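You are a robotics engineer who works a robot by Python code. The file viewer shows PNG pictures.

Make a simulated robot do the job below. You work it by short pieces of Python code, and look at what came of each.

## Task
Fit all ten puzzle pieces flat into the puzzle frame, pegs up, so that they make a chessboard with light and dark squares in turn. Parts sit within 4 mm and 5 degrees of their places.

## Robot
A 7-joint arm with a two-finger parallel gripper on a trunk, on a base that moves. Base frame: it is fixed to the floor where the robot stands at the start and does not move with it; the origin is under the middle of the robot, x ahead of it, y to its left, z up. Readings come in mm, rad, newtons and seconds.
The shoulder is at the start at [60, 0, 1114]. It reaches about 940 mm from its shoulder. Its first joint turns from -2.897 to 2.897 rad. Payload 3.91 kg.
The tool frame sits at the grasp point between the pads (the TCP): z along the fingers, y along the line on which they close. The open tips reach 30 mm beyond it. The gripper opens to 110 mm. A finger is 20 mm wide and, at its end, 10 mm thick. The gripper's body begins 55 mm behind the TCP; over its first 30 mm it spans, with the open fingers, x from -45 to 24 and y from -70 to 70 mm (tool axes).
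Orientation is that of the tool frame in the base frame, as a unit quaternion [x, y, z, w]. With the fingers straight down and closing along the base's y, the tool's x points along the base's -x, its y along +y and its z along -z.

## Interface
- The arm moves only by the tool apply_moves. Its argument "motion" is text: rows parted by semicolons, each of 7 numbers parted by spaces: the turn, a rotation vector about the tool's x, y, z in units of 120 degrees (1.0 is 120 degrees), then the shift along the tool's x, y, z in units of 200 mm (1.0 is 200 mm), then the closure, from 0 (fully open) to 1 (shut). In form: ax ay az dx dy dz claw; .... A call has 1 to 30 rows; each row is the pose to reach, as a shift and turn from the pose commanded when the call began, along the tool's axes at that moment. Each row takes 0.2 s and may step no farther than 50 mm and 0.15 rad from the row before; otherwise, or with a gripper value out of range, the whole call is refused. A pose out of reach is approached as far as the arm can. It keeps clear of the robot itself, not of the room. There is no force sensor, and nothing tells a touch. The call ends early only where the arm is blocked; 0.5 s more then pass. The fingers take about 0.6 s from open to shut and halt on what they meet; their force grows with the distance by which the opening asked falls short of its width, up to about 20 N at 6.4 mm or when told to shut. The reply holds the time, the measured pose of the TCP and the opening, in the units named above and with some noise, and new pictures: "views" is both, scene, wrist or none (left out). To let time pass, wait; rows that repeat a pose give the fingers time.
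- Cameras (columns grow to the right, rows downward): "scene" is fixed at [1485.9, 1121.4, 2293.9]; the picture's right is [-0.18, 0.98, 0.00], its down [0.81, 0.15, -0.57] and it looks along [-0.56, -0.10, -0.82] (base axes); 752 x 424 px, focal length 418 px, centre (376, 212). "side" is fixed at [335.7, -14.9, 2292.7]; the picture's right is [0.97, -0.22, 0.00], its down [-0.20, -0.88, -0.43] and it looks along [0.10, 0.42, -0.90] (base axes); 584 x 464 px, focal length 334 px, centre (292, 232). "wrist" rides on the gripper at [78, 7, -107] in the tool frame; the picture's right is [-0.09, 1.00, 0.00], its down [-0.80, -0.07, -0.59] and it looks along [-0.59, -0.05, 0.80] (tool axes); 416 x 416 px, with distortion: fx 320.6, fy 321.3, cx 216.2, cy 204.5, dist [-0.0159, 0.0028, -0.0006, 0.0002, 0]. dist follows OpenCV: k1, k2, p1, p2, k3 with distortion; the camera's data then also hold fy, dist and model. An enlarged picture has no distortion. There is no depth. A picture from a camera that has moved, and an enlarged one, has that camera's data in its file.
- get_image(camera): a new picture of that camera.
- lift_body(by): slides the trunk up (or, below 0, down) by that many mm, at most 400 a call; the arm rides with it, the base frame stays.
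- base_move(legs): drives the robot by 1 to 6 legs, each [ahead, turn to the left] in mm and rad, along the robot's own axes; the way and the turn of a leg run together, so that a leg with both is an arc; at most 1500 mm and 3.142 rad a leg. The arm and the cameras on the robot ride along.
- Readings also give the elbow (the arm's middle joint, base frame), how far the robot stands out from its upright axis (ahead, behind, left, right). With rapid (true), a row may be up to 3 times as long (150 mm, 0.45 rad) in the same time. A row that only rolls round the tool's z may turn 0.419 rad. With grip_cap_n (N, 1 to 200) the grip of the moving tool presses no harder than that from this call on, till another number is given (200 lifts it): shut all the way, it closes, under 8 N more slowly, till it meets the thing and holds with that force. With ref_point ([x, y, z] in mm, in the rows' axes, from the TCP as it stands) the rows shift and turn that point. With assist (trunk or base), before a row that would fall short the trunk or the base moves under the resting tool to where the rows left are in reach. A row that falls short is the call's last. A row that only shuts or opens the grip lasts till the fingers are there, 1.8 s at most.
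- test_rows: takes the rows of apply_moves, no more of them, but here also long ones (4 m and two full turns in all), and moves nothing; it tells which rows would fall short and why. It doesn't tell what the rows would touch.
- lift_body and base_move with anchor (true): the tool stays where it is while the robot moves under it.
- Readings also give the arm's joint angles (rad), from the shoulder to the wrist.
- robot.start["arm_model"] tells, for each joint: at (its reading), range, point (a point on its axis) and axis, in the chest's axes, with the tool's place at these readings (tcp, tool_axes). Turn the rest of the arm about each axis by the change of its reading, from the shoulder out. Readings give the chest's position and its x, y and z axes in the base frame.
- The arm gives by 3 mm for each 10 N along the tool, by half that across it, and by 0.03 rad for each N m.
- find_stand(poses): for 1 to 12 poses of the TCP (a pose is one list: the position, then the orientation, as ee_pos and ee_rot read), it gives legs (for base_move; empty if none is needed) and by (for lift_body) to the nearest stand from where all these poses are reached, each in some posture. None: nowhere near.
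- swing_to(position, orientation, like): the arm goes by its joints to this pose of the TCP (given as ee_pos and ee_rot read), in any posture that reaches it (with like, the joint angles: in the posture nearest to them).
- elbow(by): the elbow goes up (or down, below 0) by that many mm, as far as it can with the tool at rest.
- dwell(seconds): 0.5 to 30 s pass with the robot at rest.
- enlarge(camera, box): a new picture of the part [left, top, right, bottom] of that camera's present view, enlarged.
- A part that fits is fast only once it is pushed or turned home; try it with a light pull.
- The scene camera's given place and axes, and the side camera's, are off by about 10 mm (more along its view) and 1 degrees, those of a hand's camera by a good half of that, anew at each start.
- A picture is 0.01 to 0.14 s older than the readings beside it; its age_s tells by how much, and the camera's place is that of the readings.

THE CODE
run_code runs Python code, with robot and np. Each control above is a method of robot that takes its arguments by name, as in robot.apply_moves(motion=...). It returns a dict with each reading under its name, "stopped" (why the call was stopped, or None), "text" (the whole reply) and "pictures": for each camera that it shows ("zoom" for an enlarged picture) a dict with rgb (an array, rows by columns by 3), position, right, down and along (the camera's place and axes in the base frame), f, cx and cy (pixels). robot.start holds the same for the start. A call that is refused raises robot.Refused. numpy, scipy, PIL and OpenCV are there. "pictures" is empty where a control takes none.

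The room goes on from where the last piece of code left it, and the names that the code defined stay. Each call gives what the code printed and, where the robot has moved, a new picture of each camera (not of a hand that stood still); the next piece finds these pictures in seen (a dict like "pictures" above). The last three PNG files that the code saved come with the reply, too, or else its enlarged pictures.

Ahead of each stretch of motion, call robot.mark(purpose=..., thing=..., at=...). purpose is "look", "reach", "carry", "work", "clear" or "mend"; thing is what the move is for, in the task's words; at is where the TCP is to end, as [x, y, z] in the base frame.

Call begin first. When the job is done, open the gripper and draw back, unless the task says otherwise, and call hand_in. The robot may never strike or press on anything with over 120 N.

Request:
begin()

```text
The code runs in /workdir/runs/start0.
clock: 0.0
ee_pos: [442.5, -178.0, 1132.1]
ee_rot: [0.0, 1.0, -0.001, 0.0]
grip_width: 110.1
joint angles: [0.164, 0.175, -0.304, 1.937, 0.061, 1.038, -0.494]
elbow: [157.2, -28.1, 1481.8]
trunk travel left (down, up): [-559.0, 51.0]
robot x, y, heading: [1.1, -0.9, -0.001]
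stands out: [498.0, 250.0, 258.0, 258.0]
chest position: [-0.0, 0.5, 1113.9]
chest axes: [[1.0, 0.0, 0.0], [0.0, 1.0, 0.0], [0.0, 0.0, 1.0]]
at 0 s; pictures: scene, wrist, side
```

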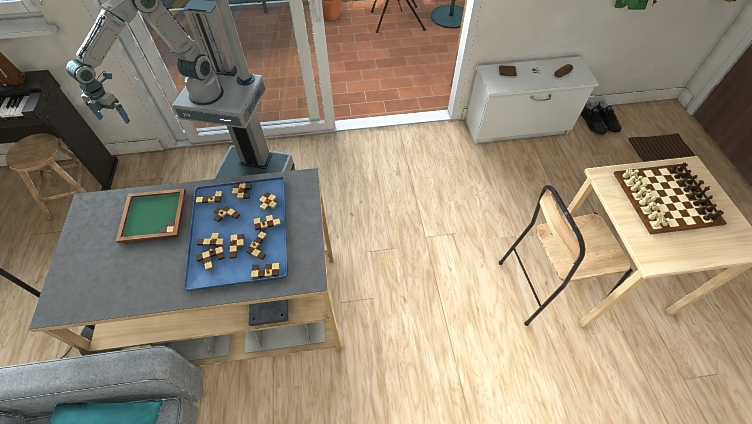

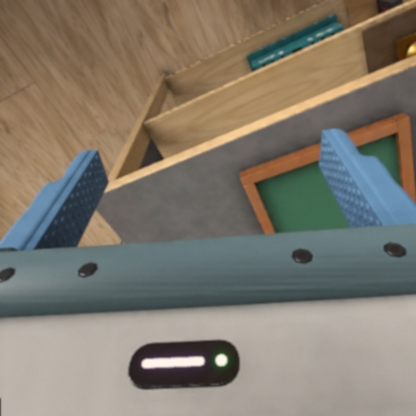

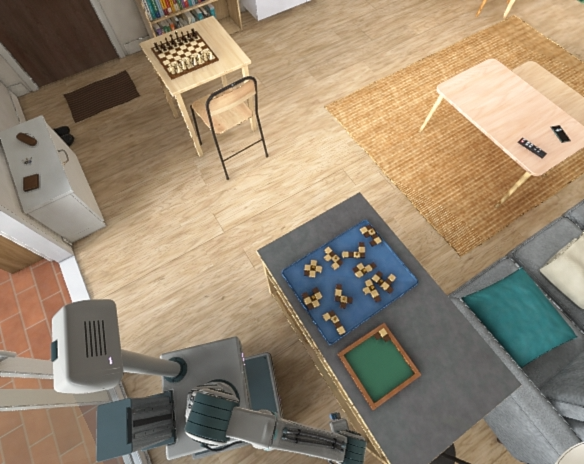

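```python
import pprint
print({k:(v if k not in('pictures',) else None) for k,v in robot.start.items()})
a=robot.enlarge(camera="scene",box=[105,165,305,305])
b=robot.enlarge(camera="side",box=[270,210,430,420])
for r in (a,b):
    z=r['pictures']['zoom']; print({k:(v if k!='rgb' else v.shape) for k,v in z.items()})
```

```text
{'stopped': None, 'text': 'clock: 0.0\nee_pos: [442.5, -178.0, 1132.1]\nee_rot: [0.0, 1.0, -0.001, 0.0]\ngrip_width: 110.1\njoint angles: [0.164, 0.175, -0.304, 1.937, 0.061, 1.038, -0.494]\nelbow: [157.2, -28.1, 1481.8]\ntrunk travel left (down, up): [-559.0, 51.0]\nrobot x, y, heading: [1.1, -0.9, -0.001]\nstands out: [498.0, 250.0, 258.0, 258.0]\nchest position: [-0.0, 0.5, 1113.9]\nchest axes: [[1.0, 0.0, 0.0], [0.0, 1.0, 0.0], [0.0, 0.0, 1.0]]', 'clock': 0.0, 'ee_pos': [442.5, -178.0, 1132.1], 'ee_rot': [0.0, 1.0, -0.001, 0.0], 'grip_width': 110.1, 'joint angles': [0.164, 0.175, -0.304, 1.937, 0.061, 1.038, -0.494], 'elbow': [157.2, -28.1, 1481.8], 'trunk travel left (down, up)': [-559.0, 51.0], 'robot x, y, heading': [1.1, -0.9, -0.001], 'stands out': [498.0, 250.0, 258.0, 258.0], 'chest position': [-0.0, 0.5, 1113.9], 'chest axes': [[1.0, 0.0, 0.0], [0.0, 1.0, 0.0], [0.0, 0.0, 1.0]], 'pictures': None, 'arm_model': {'at': [0.16354, 0.17436, -0.30386, 1.93679, 0.06021, 1.03899, -0.49358], 'range': [[-2.86234, 2.86234], [-1.46608, 2.05949], [-2.56563, 2.56563], [0.03491, 2.56563], [-2.86234, 2.86234], [-2.00713, 2.00713], [-3.00197, 3.00197]], 'point': [[60.0, 0.0, -159.9], [60.0, 0.0, 0.1], [79.5, -3.3, 112.3], [158.2, -27.7, 368.1], [261.1, -80.5, 343.8], [441.8, -177.7, 223.1], [441.8, -177.7, 153.1]], 'axis': [[0.0, 0.0, -1.0], [0.1628, 0.9867, 0.0], [0.1711, -0.0283, 0.9849], [0.446, 0.8935, -0.0518], [0.7591, -0.4083, -0.507], [0.4738,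 0.8806, 0.0001], [0.0001, 0.0001, -1.0]], 'slides': [False, False, False, False, False, False, False], 'tcp': [441.8, -177.7, 18.1], 'tool_axes': [[-1.0, 0.0001, -0.0001], [0.0001, 1.0, 0.0001], [0.0001, 0.0001, -1.0]]}}
{'position': array([1485.9, 1121.4, 2293.9]), 'right': array([-0.1826,  0.9832,  0.    ]), 'down': array([ 0.8107,  0.1506, -0.5657]), 'along': array([-0.5562, -0.1033, -0.8246]), 'f': 1265.7, 'cx': 893.9, 'cy': 142.3, 'age_s': 0.102, 'rgb': (424, 752, 3)}
{'position': array([ 335.7,  -14.9, 2292.7]), 'right': array([ 0.9744, -0.2248,  0.    ]), 'down': array([-0.2034, -0.8815, -0.4262]), 'along': array([ 0.0958,  0.4153, -0.9046]), 'f': 738.8, 'cx': 163.8, 'cy': 48.6, 'age_s': 0.087, 'rgb': (464, 584, 3)}
at 0 s; pictures: 002_zoom.png, 003_zoom.png
```

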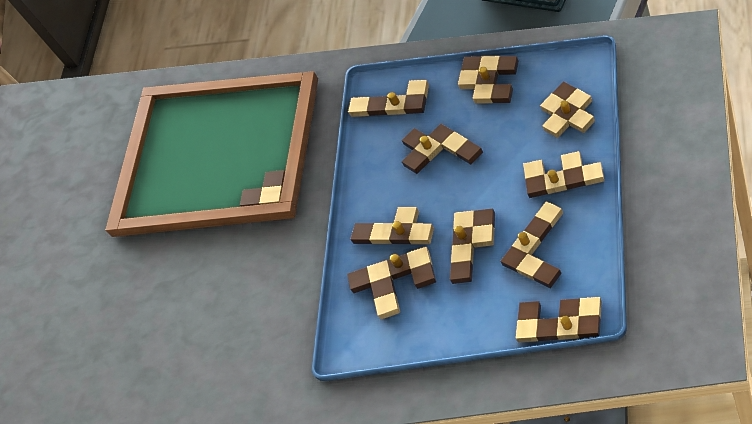

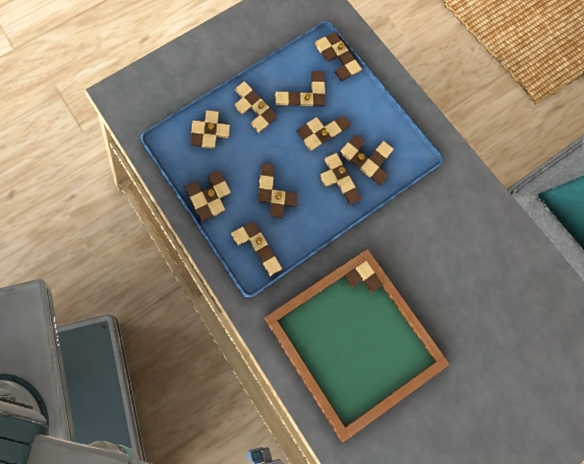

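```python
from PIL import Image
import cv2, pickle, os
Z={}
def zoom(name,cam,box):
    r=robot.enlarge(camera=cam,box=box); z=r['pictures']['zoom']; Z[name]=z
    Image.fromarray(z['rgb']).save(name+'.png')
    return z
zoom('sc_t1','scene',[180,170,300,238])
zoom('sc_t2','scene',[180,222,300,290])
zoom('sc_f','scene',[95,182,215,250])
for k,z in Z.items(): print(k,z['f'],z['cx'],z['cy'])
print(os.getcwd(), os.listdir('.'))
```

```text
sc_t1 2605.9 1224.0 261.9
sc_t2 2605.9 1224.0 -62.4
sc_f 2605.9 1754.0 187.1
/workdir/runs/start0 ['now.json', '.link', '.new', '.mark', '.shown', 'sc_t2.png', 'sc_f.png', 'printed.txt', 'pics', 'sc_t1.png']
at 0 s; pictures: sc_t1.png, sc_t2.png, sc_f.png
```

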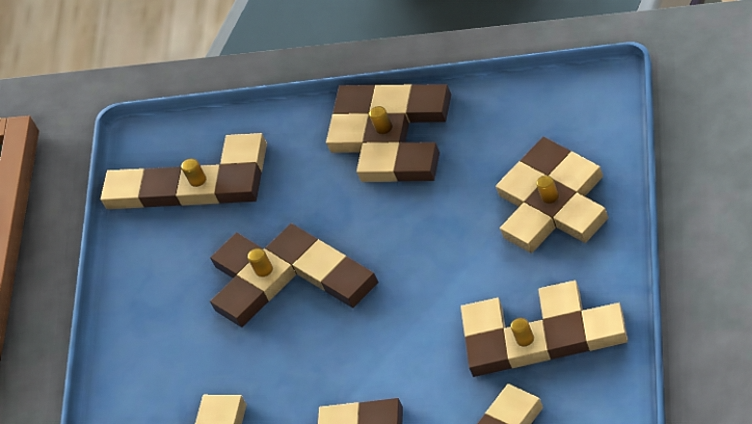

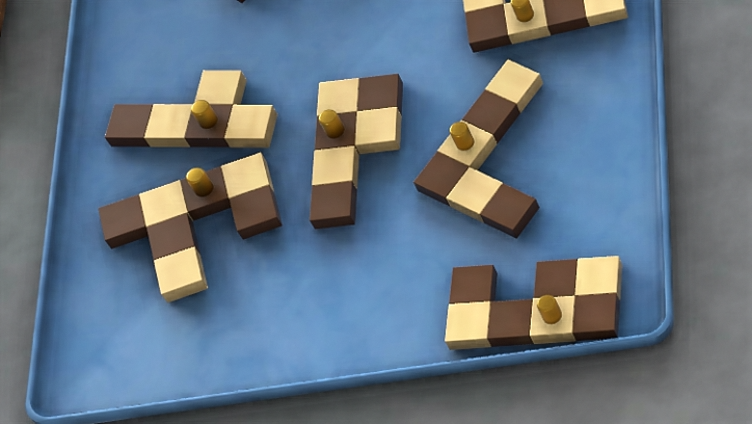

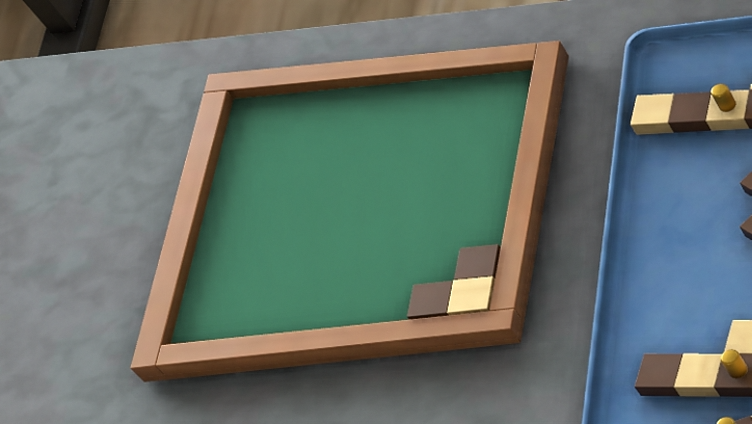

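```python
zoom('sd_t1','side',[290,255,387,332])
zoom('sd_t2','side',[315,220,412,297])
zoom('sd_f','side',[325,318,437,412])
for k,z in Z.items(): print(k,z['f'],z['cx'],z['cy'])
```

```text
sc_t1 2605.9 1224.0 261.9
sc_t2 2605.9 1224.0 -62.4
sc_f 2605.9 1754.0 187.1
sd_t1 2013.2 12.0 -138.3
sd_t2 2013.2 -138.5 72.5
sd_f 1650.5 -147.3 -424.5
at 0 s; pictures: sd_t1.png, sd_t2.png, sd_f.png
```

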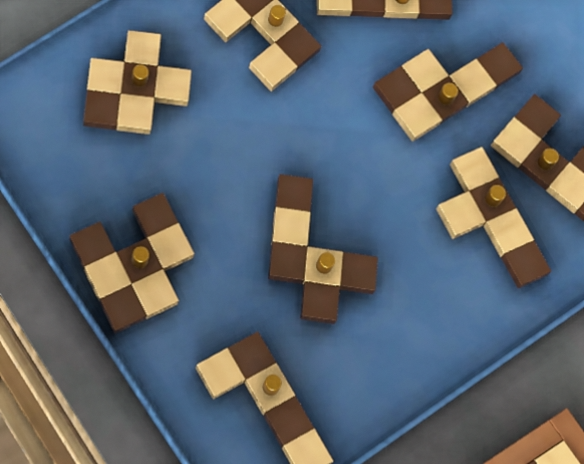

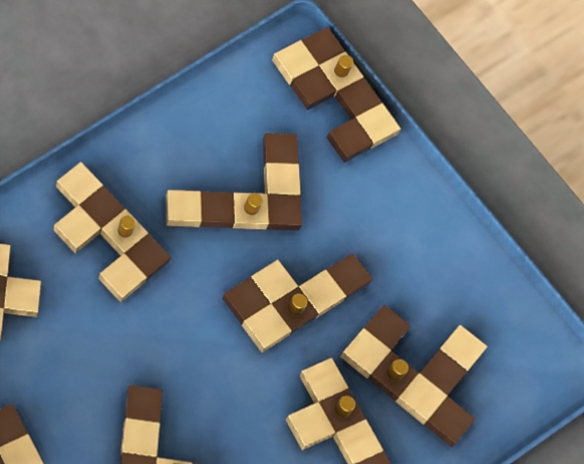

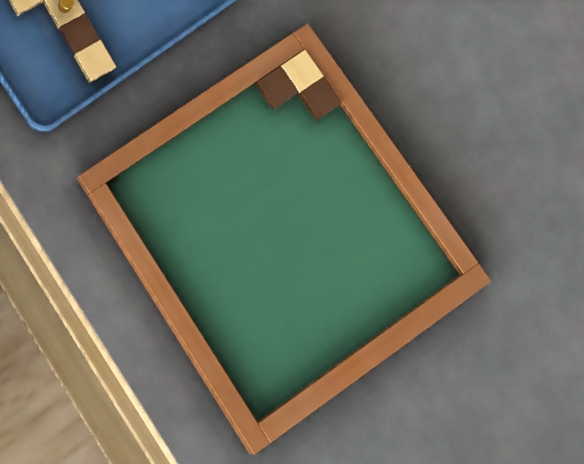

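```python
def ray(z,u,v):
    d=z['along']+z['right']*(u-z['cx'])/z['f']+z['down']*(v-z['cy'])/z['f']
    return np.array(z['position'],float),d/np.linalg.norm(d)
def tri(rs):
    A=np.zeros((3,3));b=np.zeros(3)
    for o,d in rs:
        M=np.eye(3)-np.outer(d,d);A+=M;b+=M@o
    p=np.linalg.solve(A,b)
    return p,[np.linalg.norm(np.cross(p-o,d)) for o,d in rs]
pegs={'A':(('sc_t1',190,165),('sd_t1',272,383)),'B':(('sc_t1',378,112),('sd_t1',140,254)),'C':(('sc_t1',546,182),('sd_t1',140,72)),
'D':(('sc_t1',258,255),('sd_t1',325,261)),'E':(('sc_t1',520,324),('sd_t2',126,223)),'F':(('sc_t2',201,107),('sd_t2',346,404)),
'G':(('sc_t2',196,175),('sd_t2',399,367)),'H':(('sc_t2',329,116),('sd_t2',299,300)),'I':(('sc_t2',459,128),('sd_t2',254,201)),'J':(('sc_t2',547,302),('sd_t2',345,62)),
'f1':(('sc_f',208,74),('sd_f',252,455)),'f2':(('sc_f',560,41),('sd_f',78,178)),'f3':(('sc_f',515,330),('sd_f',308,24)),'f4':(('sc_f',131,367),('sd_f',491,280))}
for k,v in pegs.items():
    p,e=tri([ray(Z[n],u,w) for n,u,w in v]);print(k,p.round(1),np.round(e,1))
# pieces: cells (col,row) as seen from above in the scene view, relative to peg cell; pegcol 1=light
P={
'A':([(-2,0),(-1,0),(0,0),(1,0),(1,-1)],1),
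'B':([(-1,-1),(0,-1),(1,-1),(-1,0),(0,0),(0,1),(1,1)],0),
'C':([(0,0),(1,0),(-1,0),(0,1),(0,-1),(-1,-1)],0),
'D':([(0,0),(-1,0),(0,1),(0,-1),(1,-1),(2,-1)],1),
'E':([(-1,0),(0,0),(1,0),(2,0),(-1,-1),(1,-1)],1),
'F':([(-2,0),(-1,0),(0,0),(1,0),(0,-1)],0),
'G':([(-2,0),(-1,0),(0,0),(1,0),(1,1),(-1,1),(-1,2)],0),
'H':([(0,-1),(1,-1),(0,0),(1,0),(0,1),(0,2)],0),
'I':([(0,-2),(0,-1),(0,0),(0,1),(1,1),(2,1)],1),
'J':([(-2,0),(-1,0),(0,0),(1,0),(-2,-1),(0,-1),(1,-1)],1)}
# use right-handed coords: (a,b)=(row,col) -> a ~ +x, b ~ +y
PC={k:[(r,c) for c,r in v[0]] for k,v in P.items()}
PL={k:v[1] for k,v in P.items()}
def rot(c,k):
    a,b=c
    for _ in range(k%4): a,b=-b,a
    return a,b
fixed={(7,7),(6,7),(7,6)}  # (7,7) light
opts={}
for k in PC:
    for q in range(4):
        for a in range(8):
            for b in range(8):
                if ((a+b)%2==0)!=bool(PL[k]): continue
                cs=[(a+rot(c,q)[0],b+rot(c,q)[1]) for c in PC[k]]
                if all(0<=x<8 and 0<=y<8 and (x,y) not in fixed for x,y in cs):
                    m=sum(1<<(x*8+y) for x,y in cs)
                    opts.setdefault((m&-m).bit_length()-1,[]).append((k,q,a,b,m))
sols=[]
def rec(m,used,cur):
    if m==(1<<64)-1: sols.append(list(cur));return
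    i=((~m)&(m+1)).bit_length()-1
    for o in opts.get(i,[]):
        if o[0] not in used and not o[4]&m: rec(m|o[4],used|{o[0]},cur+[o])
rec(sum(1<<(x*8+y) for x,y in fixed),frozenset(),[])
print(len(sols))
for s in sols:
    g=[['#']*8 for _ in range(8)]
    for k,q,a,b,m in s:
        for i in range(64):
            if m>>i&1: g[i//8][i%8]=k.lower()
        g[a][b]=k
    print('\n'.join(' '.join(r) for r in g)); print([o[:4] for o in s])
```

```text
A [569.  217.  849.3] [10. 10.]
B [501.5 327.8 848.4] [10.1 10.1]
C [537.1 463.1 846.9] [9.8 9.8]
D [631.1 292.2 848.5] [9.8 9.8]
E [651.5 485.2 848.2] [8.9 8.9]
F [768.4 311.2 850.5] [9.1 9.1]
G [815.9 328.6 851. ] [8.6 8.6]
H [760.1 395.2 851.1] [8.9 8.9]
I [752.4 479.8 849.1] [8.7 8.7]
J [859.5 576.1 849.4] [7.9 7.9]
f1 [ 614.4 -146.8  840.8] [10.6 10.6]
f2 [540.5  79.2 835.9] [10.9 10.9]
f3 [769.1 155.  837. ] [10.8 10.8]
f4 [842.5 -71.7 844. ] [10. 10.]
1
j j f b b b c c
j f F b B c C c
J j f d b b c g
j j f D d g g g
i d d d a e e G
i a a A a E g g
I h h H h e e #
i i i h h e # #
[('J', 3, 2, 0), ('F', 1, 1, 2), ('B', 0, 1, 4), ('C', 3, 1, 6), ('D', 2, 3, 3), ('G', 3, 4, 7), ('I', 0, 6, 0), ('A', 0, 5, 3), ('E', 3, 5, 5), ('H', 3, 6, 3)]
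at 0 s; pictures: none, as the robot has not moved
```

```python
zoom('sc_g','scene',[45,65,165,133])
zoom('sd_g','side',[295,387,392,464])
zoom('sd_b','side',[140,230,400,440])
```

```text
at 0 s; pictures: sc_g.png, sd_g.png, sd_b.png
```

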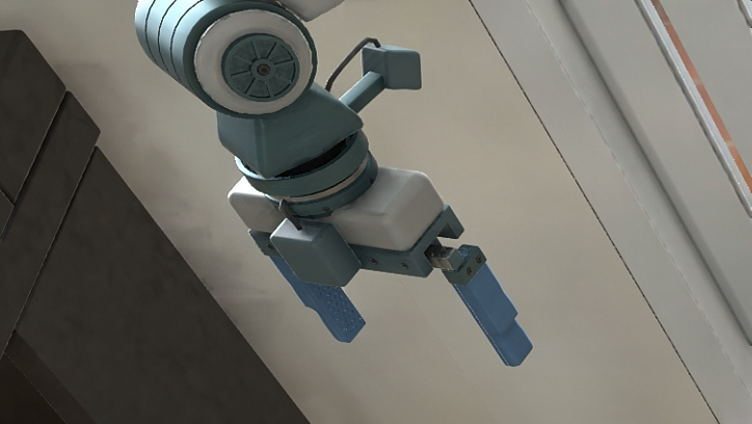

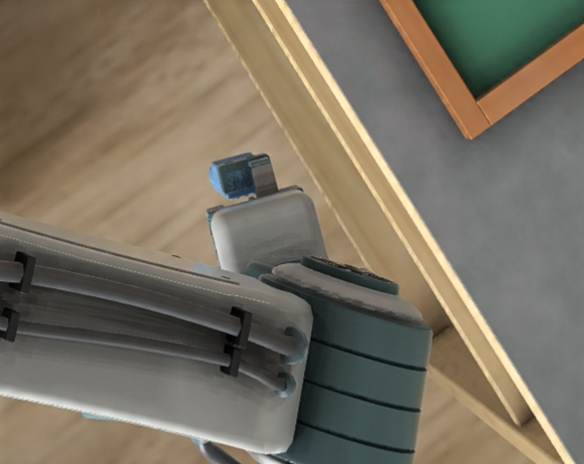

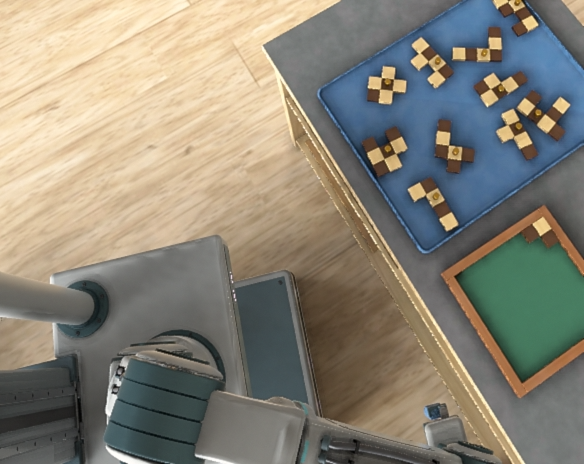

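```python
zoom('sc_tab','scene',[10,140,400,370])
zoom('sc_b','scene',[150,60,330,200])
w=robot.get_image(camera='wrist'); W0=w['pictures']['wrist']
print({k:v for k,v in W0.items() if k!='rgb'}); print({k:v for k,v in w.items() if k!='pictures'})
z=zoom('w0','wrist',[0,0,416,416]);print({k:v for k,v in z.items() if k!='rgb'})
```

```text
{'position': array([ 364.5, -170.8, 1239.5]), 'right': array([8.89e-02, 9.96e-01, 5.00e-04]), 'down': array([ 0.8002, -0.0716,  0.5954]), 'along': array([ 0.5931, -0.0525, -0.8034]), 'f': 320.6, 'cx': 216.2, 'cy': 204.5, 'fy': 321.3, 'dist': array([-0.0159,  0.0028, -0.0006,  0.0002,  0.    ]), 'model': 'radial', 'age_s': 0.115}
{'stopped': None, 'text': 'taken', 'taken': ''}
{'position': array([ 364.5, -170.8, 1239.5]), 'right': array([8.89e-02, 9.96e-01, 5.00e-04]), 'down': array([ 0.8002, -0.0716,  0.5954]), 'along': array([ 0.5931, -0.0525, -0.8034]), 'f': 316.7, 'cx': 216.1, 'cy': 204.1, 'age_s': 0.115}
at 0 s; pictures: sc_tab.png, sc_b.png, w0.png
```

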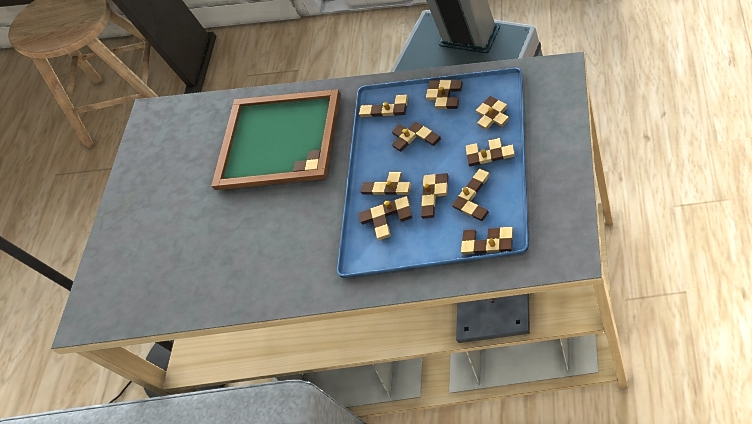

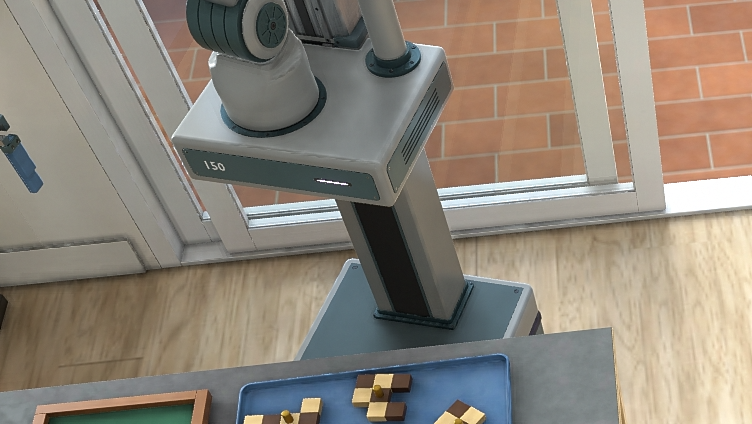

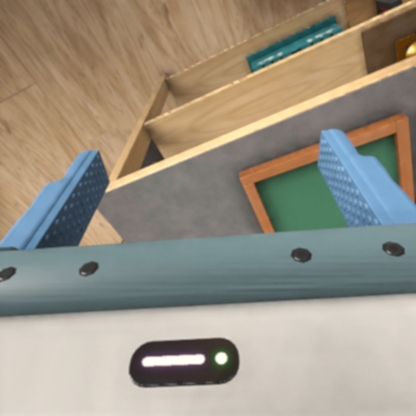

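```python
from scipy.spatial.transform import Rotation as Rot
from scipy.optimize import least_squares
from scipy.ndimage import map_coordinates, gaussian_filter
def camRt(z,corr=None):
    R=np.array([z['right'],z['down'],z['along']],float).T  # cam->base
    u,s,vt=np.linalg.svd(R);R=u@vt
    t=np.array(z['position'],float)
    if corr is not None:
        t=t+R@corr[3:6]; R=R@Rot.from_rotvec(corr[:3]).as_matrix()
    return R,t
def proj(z,X,corr=None,Rt=None):
    R,t=camRt(z,corr) if Rt is None else Rt
    Y=(np.asarray(X,float)-t)@R
    return np.stack([z['f']*Y[...,0]/Y[...,2]+z['cx'],z['f']*Y[...,1]/Y[...,2]+z['cy']],-1)
def onplane(z,u,v,h,corr=None,Rt=None):
    R,t=camRt(z,corr) if Rt is None else Rt
    d=R@np.array([(u-z['cx'])/z['f'],(v-z['cy'])/z['f'],1]);return t+d*(h-t[2])/d[2]
def R2(t): return np.array([[np.cos(t),-np.sin(t)],[np.sin(t),np.cos(t)]])
def samp(img,uv):
    return np.stack([map_coordinates(img[...,c],[uv[...,1],uv[...,0]],order=1,mode='nearest') for c in range(3)],-1)
def light(k,c): return ((c[0]+c[1])%2==0)==bool(PL[k])
# initial poses in side view
init={}
for k in PC:
    n,u,v=pegs[k][1]; z=Z[n]; img=z['rgb'].astype(float)
    p=onplane(z,u,v,849)
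    best=None
    for th in np.radians(np.arange(0,360,2.)):
        pts=[];lab=[]
        for c in PC[k]:
            if c==(0,0): continue
            for o in [(-.3,-.3),(.3,-.3),(.3,.3),(-.3,.3)]:
                pts.append([*(p[:2]+R2(th)@(np.array(c)+o)*26),829]);lab.append(light(k,c))
        col=samp(img,proj(z,np.array(pts)));lab=np.array(lab)
        e=np.where(lab[:,None],col-[215,190,135],col-[75,48,35]);e=np.minimum(np.linalg.norm(e,axis=1),80).mean()
        if best is None or e<best[0]:best=(e,th)
    init[k]=np.array([p[0],p[1],best[1]]);print(k,p.round(1),np.degrees(best[1]),best[0])
for n,pp in [('sc_tab',[(135,98),(583,53),(601,277),(53,346)])]:
    for u,v in pp: print(onplane(Z[n],u,v,815).round())
for u,v in [(263,46),(527,464)]: print(onplane(Z['sd_b'],u,v,815).round())
```

```text
A [576.1 209.9 849. ] 20.0 14.752605349603975
B [508.4 320.2 849. ] 6.000000000000001 17.745655055646726
C [543.3 455.  849. ] 334.0 15.97218553254658
D [637.8 285.  849. ] 340.0 18.212468232719157
E [657.3 478.2 849. ] 29.999999999999996 21.176618119488275
F [775.3 305.1 849. ] 10.0 20.65308702246168
G [822.7 323.  849. ] 29.999999999999996 24.728110349961174
H [766.9 389.4 849. ] 22.0 19.53675884665555
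I [758.3 473.4 849. ] 344.0 22.76104446745319
J [865.1 570.5 849. ] 16.0 30.850452345672167
[ 633. -396.  815.]
[300. 625. 815.]
[877. 819. 815.]
[1214. -199.  815.]
[307. 605. 815.]
[ 607. -255.  815.]
at 0 s; pictures: none, as the robot has not moved
```

```python
def edges_of(cells):
    S=set(cells);E=[]
    for c in cells:
        for n in [(1,0),(-1,0),(0,1),(0,-1)]:
            nb=(c[0]+n[0],c[1]+n[1])
            if nb in S:
                if n in[(1,0),(0,1)]:E.append((np.array(c,float),np.array(n,float),0))
            else:E.append((np.array(c,float),np.array(n,float),1))
    return E
def edge_samples(cells,ts=(-.33,-.165,0,.165,.33)):
    L=[];N=[];O=[]
    for c,n,o in edges_of(cells):
        t=np.array([-n[1],n[0]])
        for s in ts: L.append(c+n*.5+t*s);N.append(n);O.append(o)
    return np.array(L),np.array(N),np.array(O)
ES={k:edge_samples(PC[k]) for k in PC}
def find_edges(img,uv,nrm,tan,r,tl=2,minstr=6):
    s=np.arange(-r-1.5,r+1.51,0.25)
    prof=0
    for a in np.linspace(-tl,tl,5):
        prof=prof+samp(img,uv[:,None,:]+s[None,:,None]*nrm[:,None,:]+a*tan[:,None,:])/5
    from scipy.ndimage import gaussian_filter1d
    g=np.linalg.norm(gaussian_filter1d(prof,3,axis=1,order=1,mode='nearest'),axis=2)*4
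    out=np.zeros(len(uv));st=np.zeros(len(uv))
    for i in range(len(uv)):
        gi=g[i];pk=[j for j in range(5,len(s)-5) if gi[j]>=gi[j-1] and gi[j]>gi[j+1] and gi[j]>minstr]
        if not pk: continue
        j=max(pk,key=lambda j:gi[j]*np.exp(-0.5*(s[j]/r)**2))
        d=(gi[j-1]-gi[j+1])/(2*(gi[j-1]-2*gi[j]+gi[j+1]))
        out[i]=s[j]+d*.25;st[i]=gi[j]
    return uv+out[:,None]*nrm,st
def segdist(p,a,b):
    d=b-a;t=np.clip(((p-a)@d)/(d@d+1e-9),0,1);return np.linalg.norm(p-(a+t[:,None]*d),axis=1)
def piece_pts(k,pose,c,g,h):
    L,N,O=ES[k];q=(L*c-N*g*O[:,None])@R2(pose[2]).T+pose[:2]
    return np.c_[q,np.full(len(q),h)],np.c_[N@R2(pose[2]).T,np.zeros(len(q))]
def observe(z,Rt,X,Nw,r,mask=None,minstr=6,tl=2):
    img=z['rgb'].astype(float);H,W=img.shape[:2]
    uv=proj(z,X,Rt=Rt);T=np.cross(np.array([0,0,1.]),Nw) if Nw.shape[1]==3 else None
    tan=proj(z,X+T,Rt=Rt)-uv;tan/=np.linalg.norm(tan,axis=1)[:,None];nrm=np.c_[tan[:,1],-tan[:,0]]
    nrm*=np.sign(np.sum((proj(z,X+Nw,Rt=Rt)-uv)*nrm,1))[:,None]
    ok=(uv[:,0]>r+4)&(uv[:,0]<W-r-4)&(uv[:,1]>r+4)&(uv[:,1]<H-r-4)
    if mask is not None: ok&=mask
    idx=np.where(ok)[0]
    if len(idx)==0: return idx,np.zeros((0,2)),np.zeros((0,2))
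    e,st=find_edges(img,uv[idx],nrm[idx],tan[idx],r,tl=tl,minstr=minstr)
    m=st>0
    return idx[m],e[m],nrm[idx][m]
keys=list(PC)
# params: scene corr(6), side corr(6), c,g,h,hp, poses
x=np.r_[np.zeros(12),26.5,0.4,829,849,np.concatenate([init[k] for k in keys])]
def unpack(x): return {'sc':x[:6],'sd':x[6:12]},x[12],x[13],x[14],x[15],{k:x[16+3*i:19+3*i] for i,k in enumerate(keys)}
def prior(x): return np.r_[x[:3]/.012,x[3:6]/[8,8,14],x[6:9]/.012,x[9:12]/[8,8,14]]
def pegres(x):
    co,c,g,h,hp,po=unpack(x);r=[]
    for k in keys:
        for n,u,v in pegs[k]: r+=list(proj(Z[n],[*po[k][:2],hp],co[n[:2]])-[u,v])
    return np.array(r)
x0=x.copy()
x=least_squares(lambda x:np.r_[prior(x),pegres(x),(x-x0)[12:15],(x-x0)[18::3]*100],x).x
x[14]=x[15]-20
for it,r in enumerate([8,6,4,3,2.5]):
    co,c,g,h,hp,po=unpack(x);obs=[]
    for n in ['sc_t1','sc_t2','sd_t1','sd_t2']:
        z=Z[n];Rt=camRt(z,co[n[:2]])
        for k in keys:
            X,Nw=piece_pts(k,po[k],c,g,h);uv=proj(z,X,Rt=Rt)
            a=proj(z,[*po[k][:2],h],Rt=Rt);b=proj(z,[*po[k][:2],hp],Rt=Rt)
            m=segdist(uv,a,b)>15
            facing=np.sum((Rt[1]-X)*Nw,1)>0
            m&=~(facing&(ES[k][2]==1))
            if it==0:m&=ES[k][2]==0
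            idx,e,nr=observe(z,Rt,X,Nw,r,m)
            if len(idx):obs.append((n,k,idx,e,nr))
    def res(x):
        co,c,g,h,hp,po=unpack(x);r=[prior(x),pegres(x)/1.5,[(g-.4)/1]];Rts={n:camRt(Z[n],co[n[:2]]) for n in['sc_t1','sc_t2','sd_t1','sd_t2']}
        for n,k,idx,e,nr in obs:
            X,_=piece_pts(k,po[k],c,g,h);r.append(np.sum((proj(Z[n],X[idx],Rt=Rts[n])-e)*nr,1)/.7)
        return np.concatenate(r)
    s=least_squares(res,x,loss='soft_l1',x_scale='jac');x=s.x
    print(it,len(s.fun),np.sqrt(np.mean(s.fun**2)),np.median(abs(s.fun)),x[12:16])
co,c,g,h,hp,po=unpack(x);print(co,{k:(v[:2].round(1),np.degrees(v[2]).round(1)) for k,v in po.items()})
def overlay(z,Rt,ptsets,name,sc=2):
    im=cv2.resize(z['rgb'],None,fx=sc,fy=sc,interpolation=cv2.INTER_CUBIC).copy()
    for X in ptsets:
        for u,v in proj(z,X,Rt=Rt):
            if abs(u)<5000 and abs(v)<5000: cv2.circle(im,(int(round(((u+.5)*sc-.5)*8)),int(round(((v+.5)*sc-.5)*8))),10,(255,0,0),-1,cv2.LINE_AA,3)
    Image.fromarray(im).save(name+'.png')
for n in ['sc_t2','sd_t1']:
    overlay(Z[n],camRt(Z[n],co[n[:2]]),[piece_pts(k,po[k],c,g,h)[0] for k in keys]+[np.array([[*po[k][:2],hp] for k in keys])],'o_'+n)
xf=x.copy()
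```

```text
0 628 0.30185863201593394 0.17992930239756405 [2.60570345e+01 4.00000000e-01 8.32957345e+02 8.49537376e+02]
1 1420 0.3597685403849798 0.1523108996728335 [2.58786265e+01 3.11269615e-01 8.40261973e+02 8.56787253e+02]
2 1423 0.27825714938704277 0.1534085194214728 [2.58701411e+01 3.17298081e-01 8.41095490e+02 8.57605299e+02]
3 1443 0.2779069052365951 0.15406962388093656 [2.58676035e+01 3.13032568e-01 8.41204362e+02 8.57714740e+02]
4 1446 0.277856169426333 0.15411480588011883 [2.58679953e+01 3.12754032e-01 8.41179597e+02 8.57691022e+02]
{'sc': array([ 0.00223003, -0.00705132, -0.00453917, -0.91222424,  1.22837194,
        2.11879841]), 'sd': array([ 3.50628494e-03, -2.28192426e-03,  4.65066350e-03, -9.28874735e-01,
       -1.07436926e+00, -2.74651353e+00])} {'A': (array([571. , 214.7]), np.float64(14.7)), 'B': (array([503.6, 324.5]), np.float64(11.7)), 'C': (array([538.9, 459.3]), np.float64(339.4)), 'D': (array([633.4, 289.7]), np.float64(338.2)), 'E': (array([653.2, 482.1]), np.float64(26.4)), 'F': (array([769.7, 308.9]), np.float64(10.5)), 'G': (array([816.9, 326.4]), np.float64(34.0)), 'H': (array([760.9, 392.1]), np.float64(18.8)), 'I': (array([753.6, 477.4]), np.float64(344.3)), 'J': (array([860.1, 573.3]), np.float64(15.3))}
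at 0 s; pictures: o_sc_t2.png, o_sd_t1.png
```

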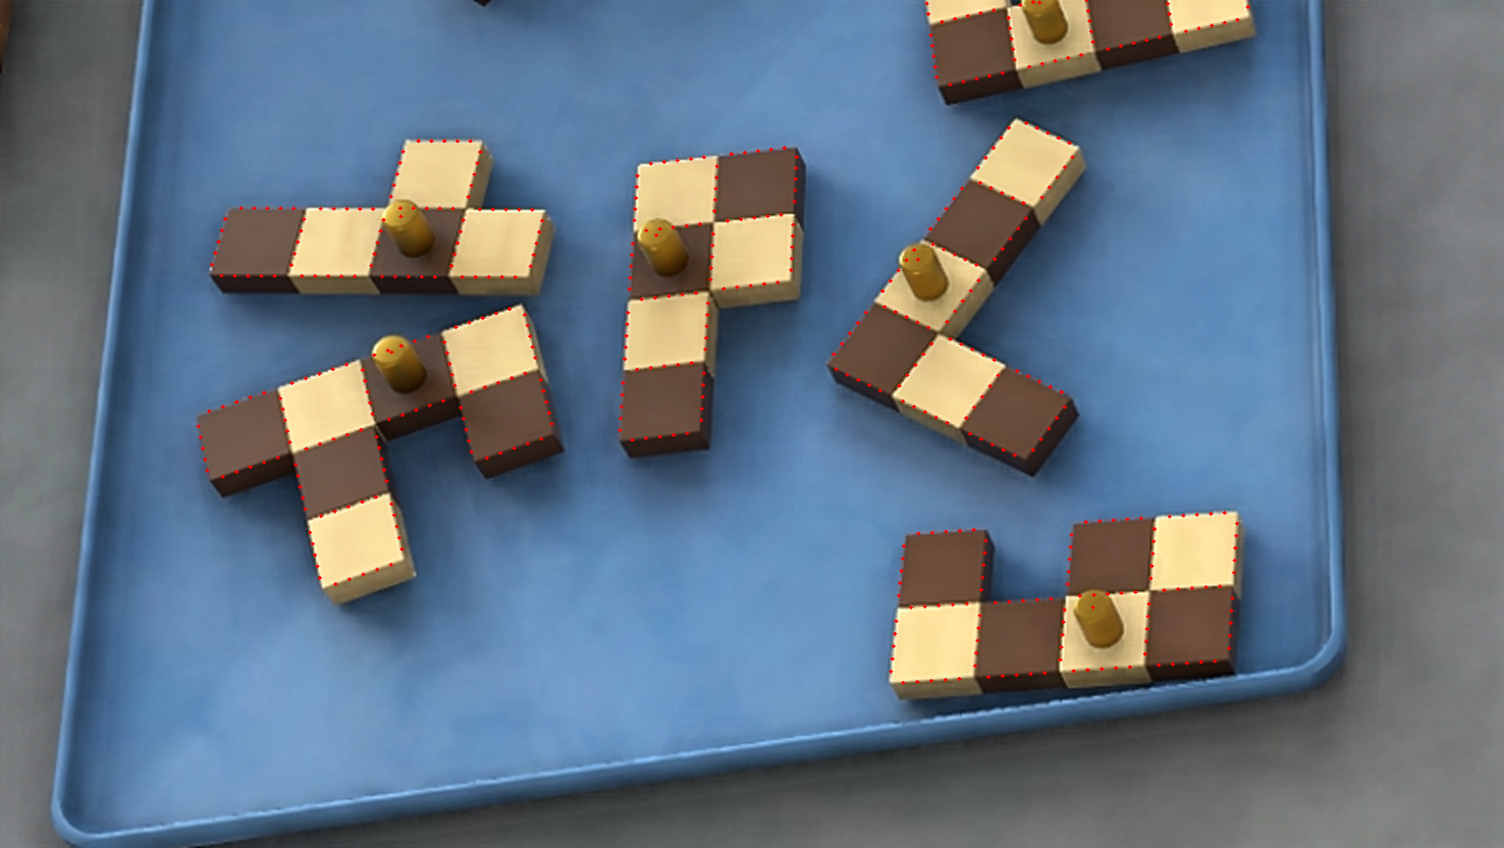

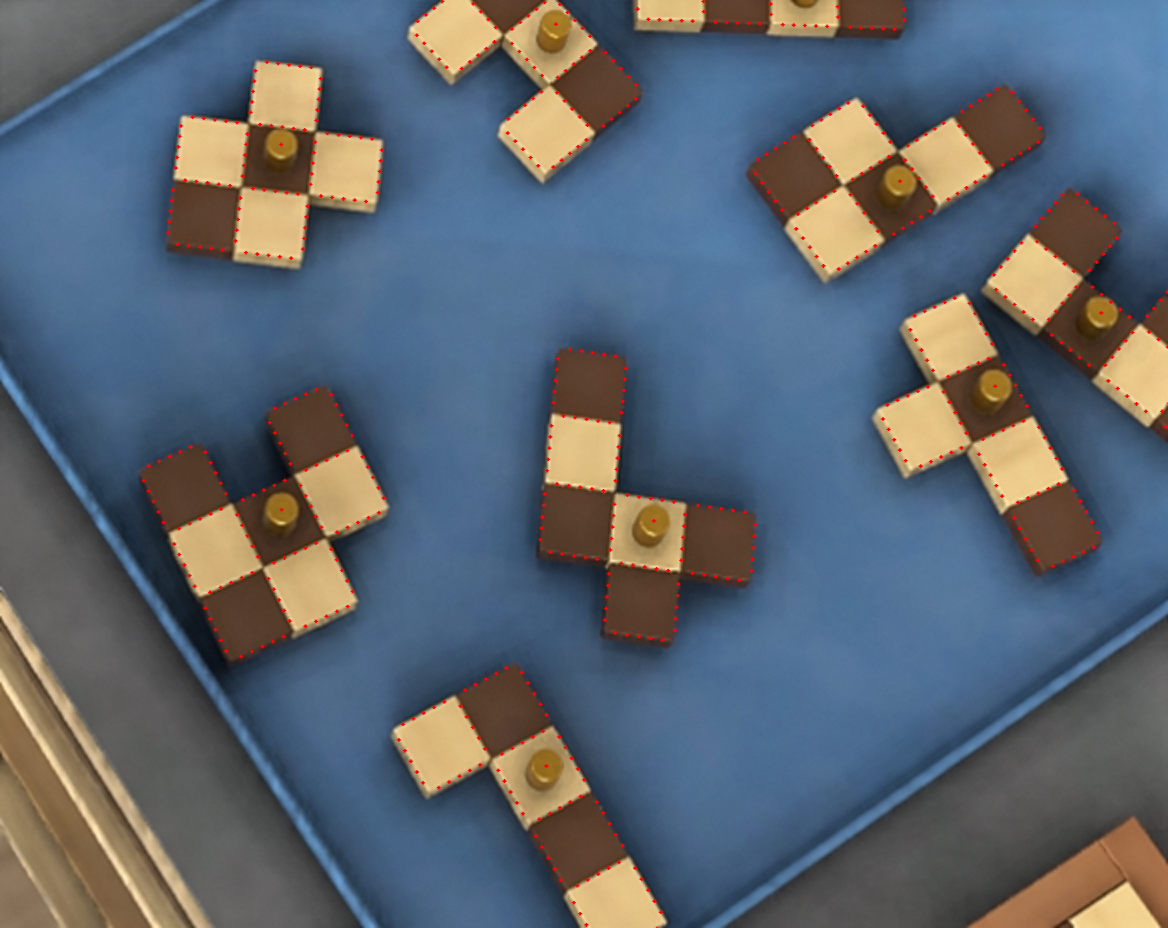

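```python
zoom('sc_c','scene',[150,212,200,240])
zoom('sd_c','side',[368,320,408,352])
zoom('w0f','wrist',[226,80,416,270])
```

```text
at 0 s; pictures: sc_c.png, sd_c.png, w0f.png
```

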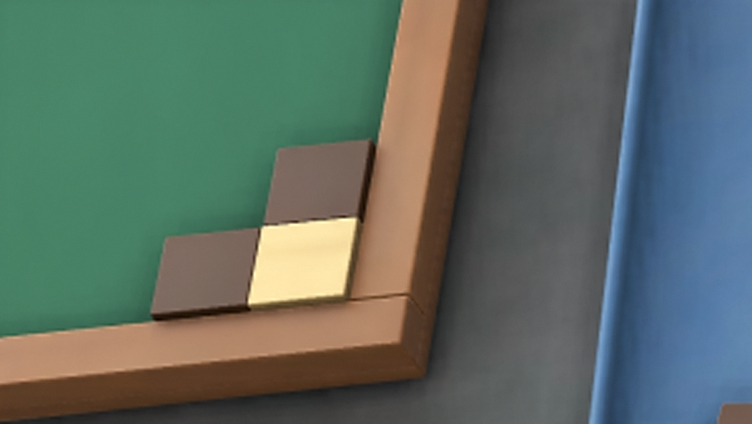

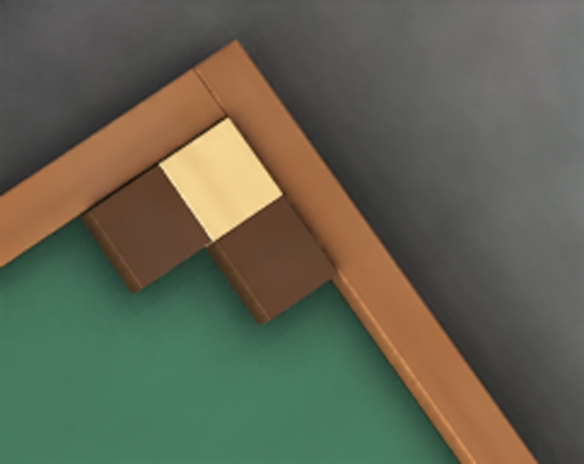

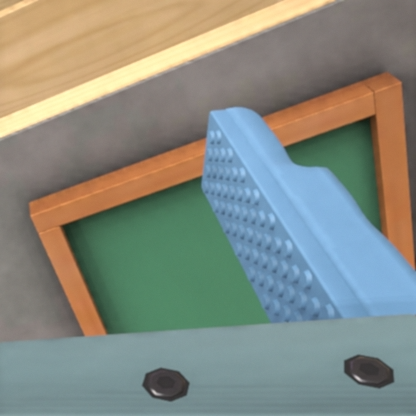

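```python
FIX=[(7,7),(6,7),(7,6)]
ES['#']=edge_samples([(0,0),(-1,0),(0,-1)])
def sq_pts(pose,half,h,inward,ts):
    L=[];N=[]
    for n in [(1,0),(-1,0),(0,1),(0,-1)]:
        n=np.array(n,float);t=np.array([-n[1],n[0]])
        for s in ts: L.append(n*half+t*s);N.append(-n if inward else n)
    L=np.array(L);N=np.array(N);R=R2(pose[2])
    return np.c_[L@R.T+pose[:2],np.full(len(L),h)],np.c_[N@R.T,np.zeros(len(L))],L
def cellpose(fp,a,b,q,c): return np.r_[fp[:2]+R2(fp[2])@((np.array([a,b])-3.5)*c),fp[2]+q*np.pi/2]
TS=np.linspace(-98,98,25)
cor=[tri([(lambda Rt,z:(Rt[1],(lambda d:d/np.linalg.norm(d))(Rt[0]@np.array([(u-z['cx'])/z['f'],(v-z['cy'])/z['f'],1]))))(camRt(Z[n],co[n[:2]]),Z[n]) for n,u,v in pegs[f]]) for f in['f1','f2','f3','f4']]
print(cor)
cc=np.array([p for p,e in cor])
y=np.array([*cc[:,:2].mean(0),np.arctan2(*(cc[3]+cc[2]-cc[0]-cc[1])[[1,0]]),104.5,120,cc[:,2].mean(),cc[:,2].mean()+3,826,820])
def fr_model(y,c,g):
    fp=y[:3]
    return {'in':sq_pts(fp,y[3],y[5],True,TS)[:2],'out':sq_pts(fp,y[4],y[5],False,TS)[:2],'fix':piece_pts('#',cellpose(fp,7,7,0,c),c,g,y[6]),
      'floor':sq_pts(fp,y[3],y[7],True,TS)[:2],'bot':sq_pts(fp,y[4],y[8],False,TS)[:2]}
for it,r in enumerate([6,4,3,2.5]):
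    M=fr_model(y,c,g);obs=[]
    for n in['sc_f','sd_f','sc_c','sd_c']:
        z=Z[n];Rt=camRt(z,co[n[:2]])
        for nm,(X,Nw) in M.items():
            facing=np.sum((Rt[1]-X)*Nw,1)>0
            m=facing if nm in('floor','bot') else ~facing
            if nm=='fix': m=m|(ES['#'][2]==0)
            if nm in('in','floor'):
                L=(X[:,:2]-y[:2])@R2(y[2]);m=m&~((L[:,0]>45)&(L[:,1]>45))
            idx,e,nr=observe(z,Rt,X,Nw,r*(2 if n[-1]=='c' else 1),m,minstr=2.5)
            if len(idx):obs.append((n,nm,idx,e,nr))
    def res(y):
        M=fr_model(y,c,g);r=[]
        for n,nm,idx,e,nr in obs: r.append(np.sum((proj(Z[n],M[nm][0][idx],co[n[:2]])-e)*nr,1)*2500/Z[n]['f'])
        return np.concatenate(r)
    s=least_squares(res,y,loss='soft_l1',f_scale=.5,x_scale='jac');y=s.x;print(y.round(2),np.degrees(y[2]),np.median(abs(s.fun)),len(s.fun))
M=fr_model(y,c,g)
for n in['sc_f','sd_f']: overlay(Z[n],camRt(Z[n],co[n[:2]]),[v[0] for v in M.values()],'o_'+n)
overlay(Z['w0f'],camRt(Z['w0f']),[v[0] for v in M.values()],'o_w')
yf=y.copy()
```

```text
[(array([ 615.98206219, -149.31913106,  844.90008158]), [np.float64(0.6487956129925363), np.float64(0.648795612992335)]), (array([542.04302581,  76.9545105 , 843.00935983]), [np.float64(0.22494391295917063), np.float64(0.22494391295925842)]), (array([769.97787602, 152.88974514, 842.40933178]), [np.float64(1.4245423262497072), np.float64(1.4245423262497279)]), (array([843.81592398, -74.01411639, 846.56128407]), [np.float64(0.07523436039634998), np.float64(0.07523436039649938)])]
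[6.9385e+02 1.7400e+00 3.2000e-01 1.0455e+02 1.1907e+02 8.4670e+02
 8.4740e+02 8.2758e+02 8.2144e+02] 18.185188948761056 0.47342061450509676 564
[6.9389e+02 1.6800e+00 3.2000e-01 1.0457e+02 1.1906e+02 8.4665e+02
 8.4736e+02 8.3025e+02 8.2194e+02] 18.19228729933797 0.4557824459668066 563
[6.9382e+02 1.7000e+00 3.2000e-01 1.0447e+02 1.1910e+02 8.4658e+02
 8.4733e+02 8.3133e+02 8.2208e+02] 18.168031745365173 0.4236083645680945 557
[6.9376e+02 1.7100e+00 3.2000e-01 1.0440e+02 1.1913e+02 8.4652e+02
 8.4731e+02 8.3231e+02 8.2200e+02] 18.152541849333407 0.37275284664413205 551
at 0 s; pictures: o_sc_f.png, o_sd_f.png, o_w.png
```

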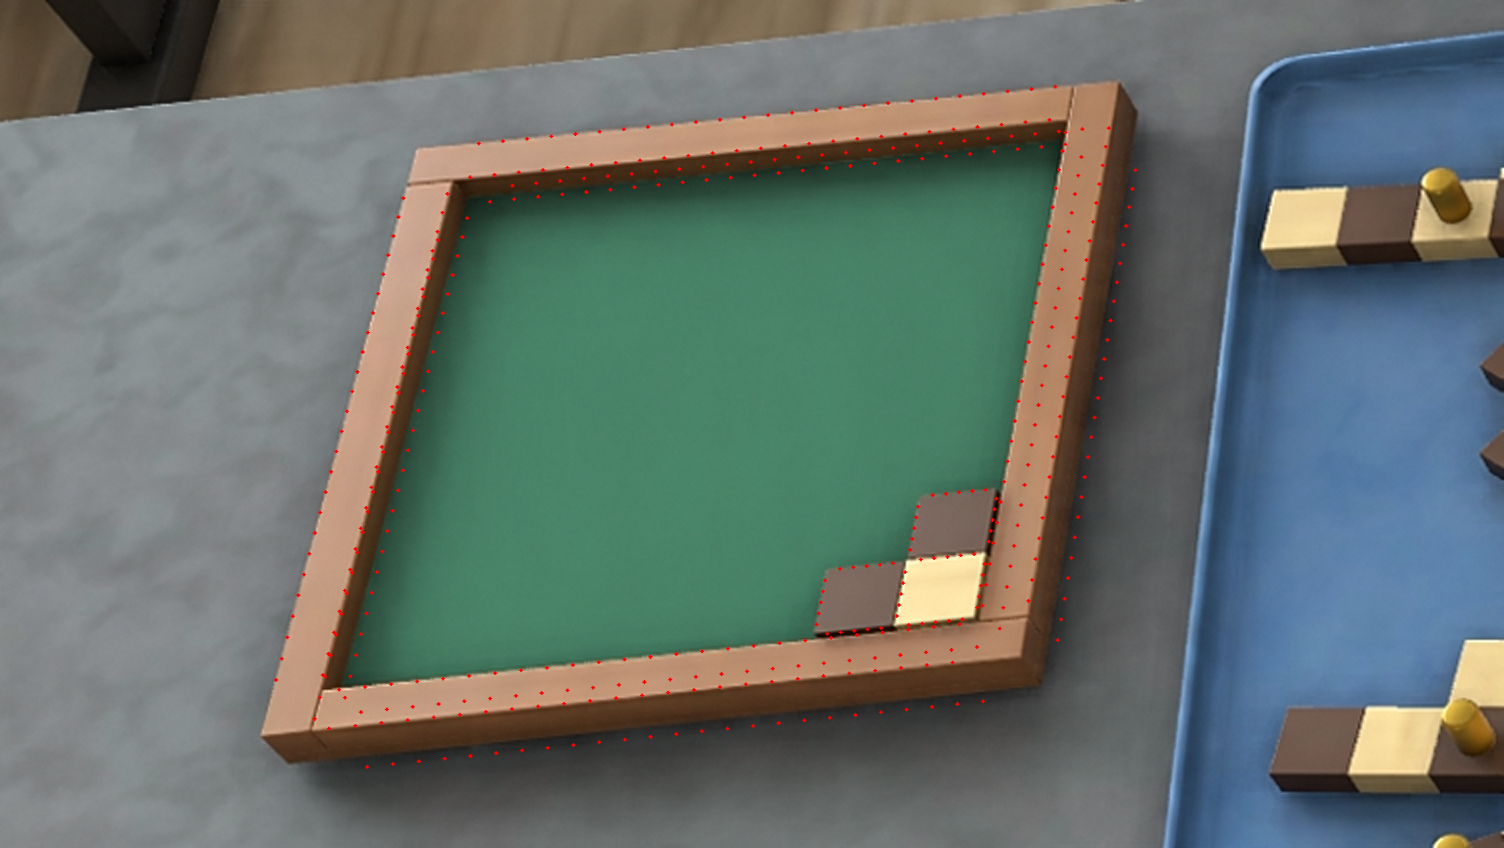

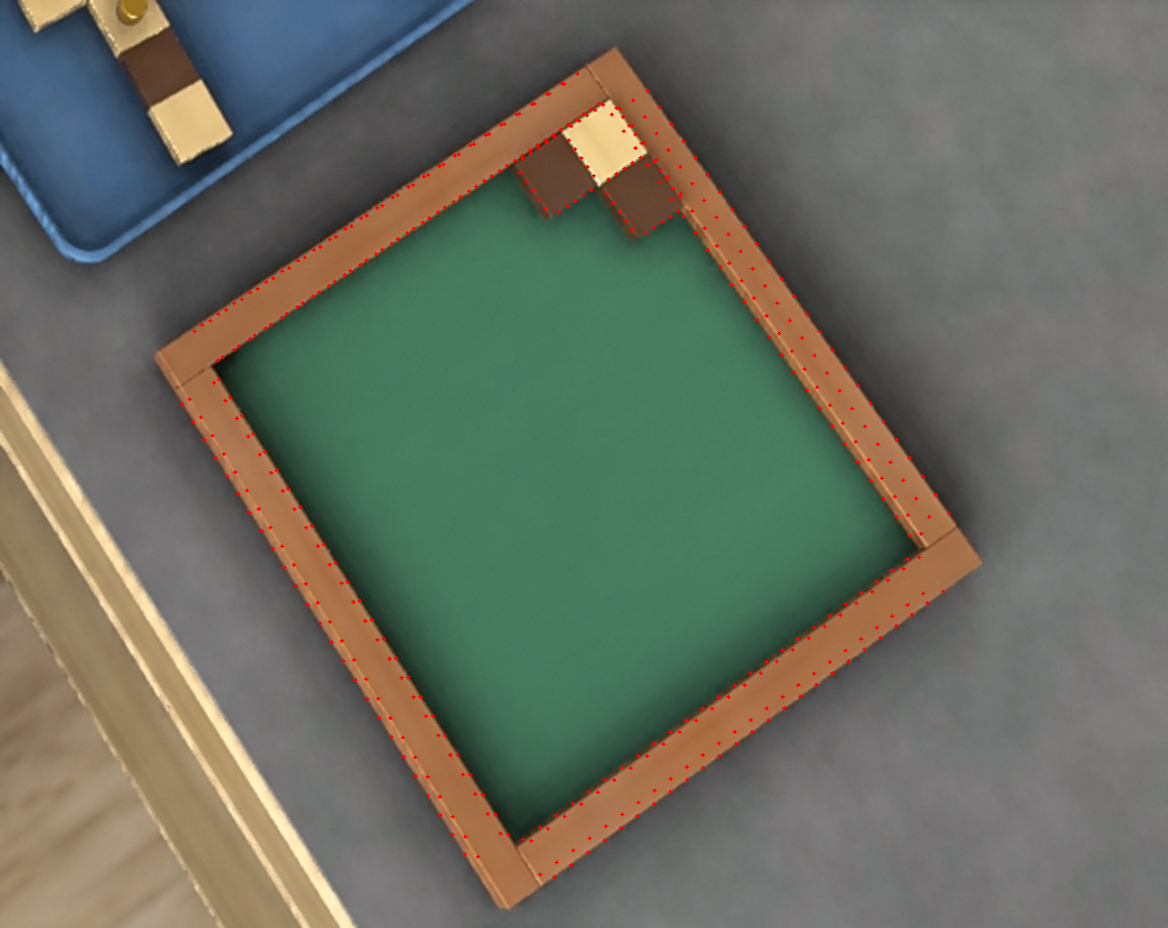

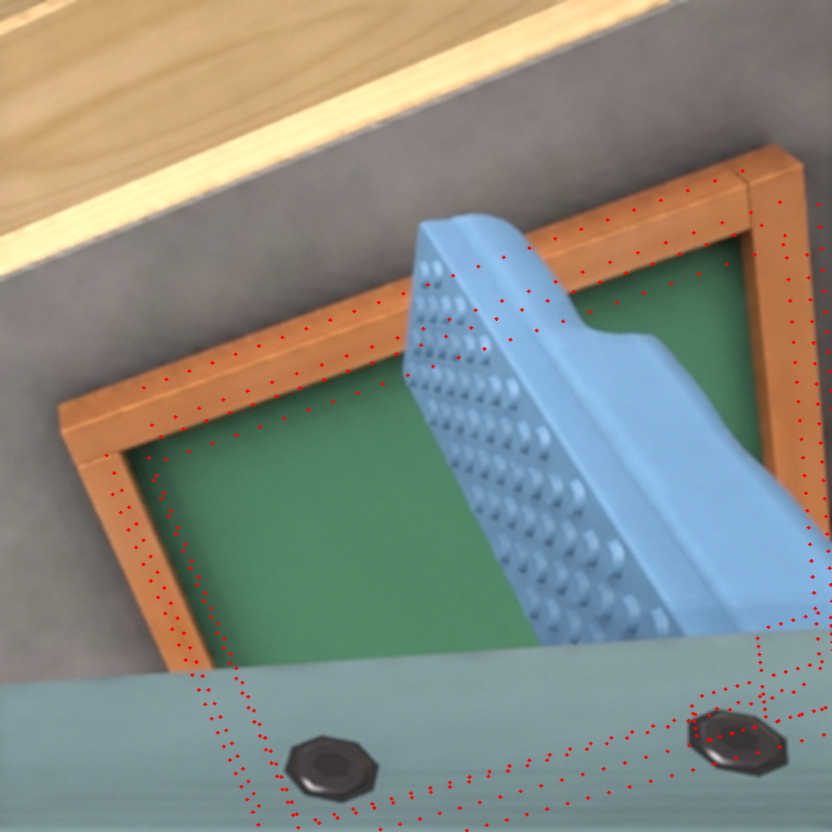

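```python
U=np.array([np.cos(yf[2]),np.sin(yf[2])]);V=np.array([-U[1],U[0]])
for u,v in [(135,98),(583,53),(601,277),(53,346)]:
    p=onplane(Z['sc_tab'],u,v,829,co['sc']);print(p.round(),p[:2]@U,p[:2]@V)
for u,v in [(263,46),(527,464)]:
    p=onplane(Z['sd_b'],u,v,829,co['sd']);print(p.round(),p[:2]@U,p[:2]@V)
for u,v in [(296,147)]:
    p=onplane(Z['sd_b'],u,v,0,co['sd']);print('leg',p.round(),p[:2]@U,p[:2]@V)
for hh in(150,200,250,300):
    print('base corner',hh,onplane(Z['sd_b'],294,270,hh,co['sd']).round(),onplane(Z['sc_b'],528,286,hh,co['sc']).round())
for hh in(900,950,1000):
    print('chest corner',hh,onplane(Z['sd_b'],226,236,hh,co['sd']).round(),onplane(Z['sc_b'],385,172,hh,co['sc']).round())
SOL={o[0]:o[1:4] for o in sols[0]}
for k in keys:
    q,a,b=SOL[k];t=cellpose(yf[:3],a,b,q,26)
    print(k,'pick uv',round(po[k][:2]@U),round(po[k][:2]@V),'place uv',round(t[:2]@U),round(t[:2]@V),'turn',round((np.degrees(t[2]-po[k][2])+180)%360-180))
def quat_down(yaw): return (Rot.from_euler('z',yaw)*Rot.from_quat([0,1,0,0])).as_quat()
poses=[[*po[k][:2],875,*quat_down(0.3)] for k in keys]+[[*cellpose(yf[:3],a,b,0,26)[:2],880,*quat_down(.3)] for a,b in[(6,0),(2,0)]]
r=robot.find_stand(poses=[[float(v) for v in p] for p in poses]);print(r['text'])
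```

```text
[ 648. -399.  829.] 491.39149271763335 -580.776462021815
[311. 614. 829.] 487.3806808847181 486.711456028657
[883. 811. 829.] 1091.9497596307012 495.6685793669653
[1224. -197.  829.] 1101.4477322080745 -568.6441658283328
[304. 608. 829.] 477.8131801855995 482.694300550095
[ 599. -247.  829.] 491.98410852281125 -421.29358890058916
leg [324. 598.   0.] 494.2261575631572 466.87130947079095
base corner 150 [250. 223. 150.] [-323.  161.  150.]
base corner 200 [252. 218. 200.] [-281.  184.  200.]
base corner 250 [254. 212. 250.] [-239.  206.  250.]
base corner 300 [256. 207. 300.] [-197.  228.  300.]
chest corner 900 [171. 226. 900.] [120. 200. 900.]
chest corner 950 [177. 217. 950.] [169. 233. 950.]
chest corner 1000 [ 183.  208. 1000.] [ 218.  266. 1000.]
A pick uv 609 26 place uv 699 -228 turn 3
B pick uv 580 151 place uv 595 -202 turn 6
C pick uv 655 269 place uv 595 -150 turn -51
D pick uv 692 78 place uv 647 -228 turn -140
E pick uv 771 255 place uv 699 -176 turn -98
F pick uv 828 54 place uv 595 -254 turn 98
G pick uv 878 56 place uv 673 -124 turn -106
H pick uv 845 136 place uv 725 -228 turn -91
I pick uv 865 219 place uv 725 -306 turn 34
J pick uv 996 277 place uv 621 -306 turn -87
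legs: None
by: None
at 0 s; pictures: scene, wrist, side
```

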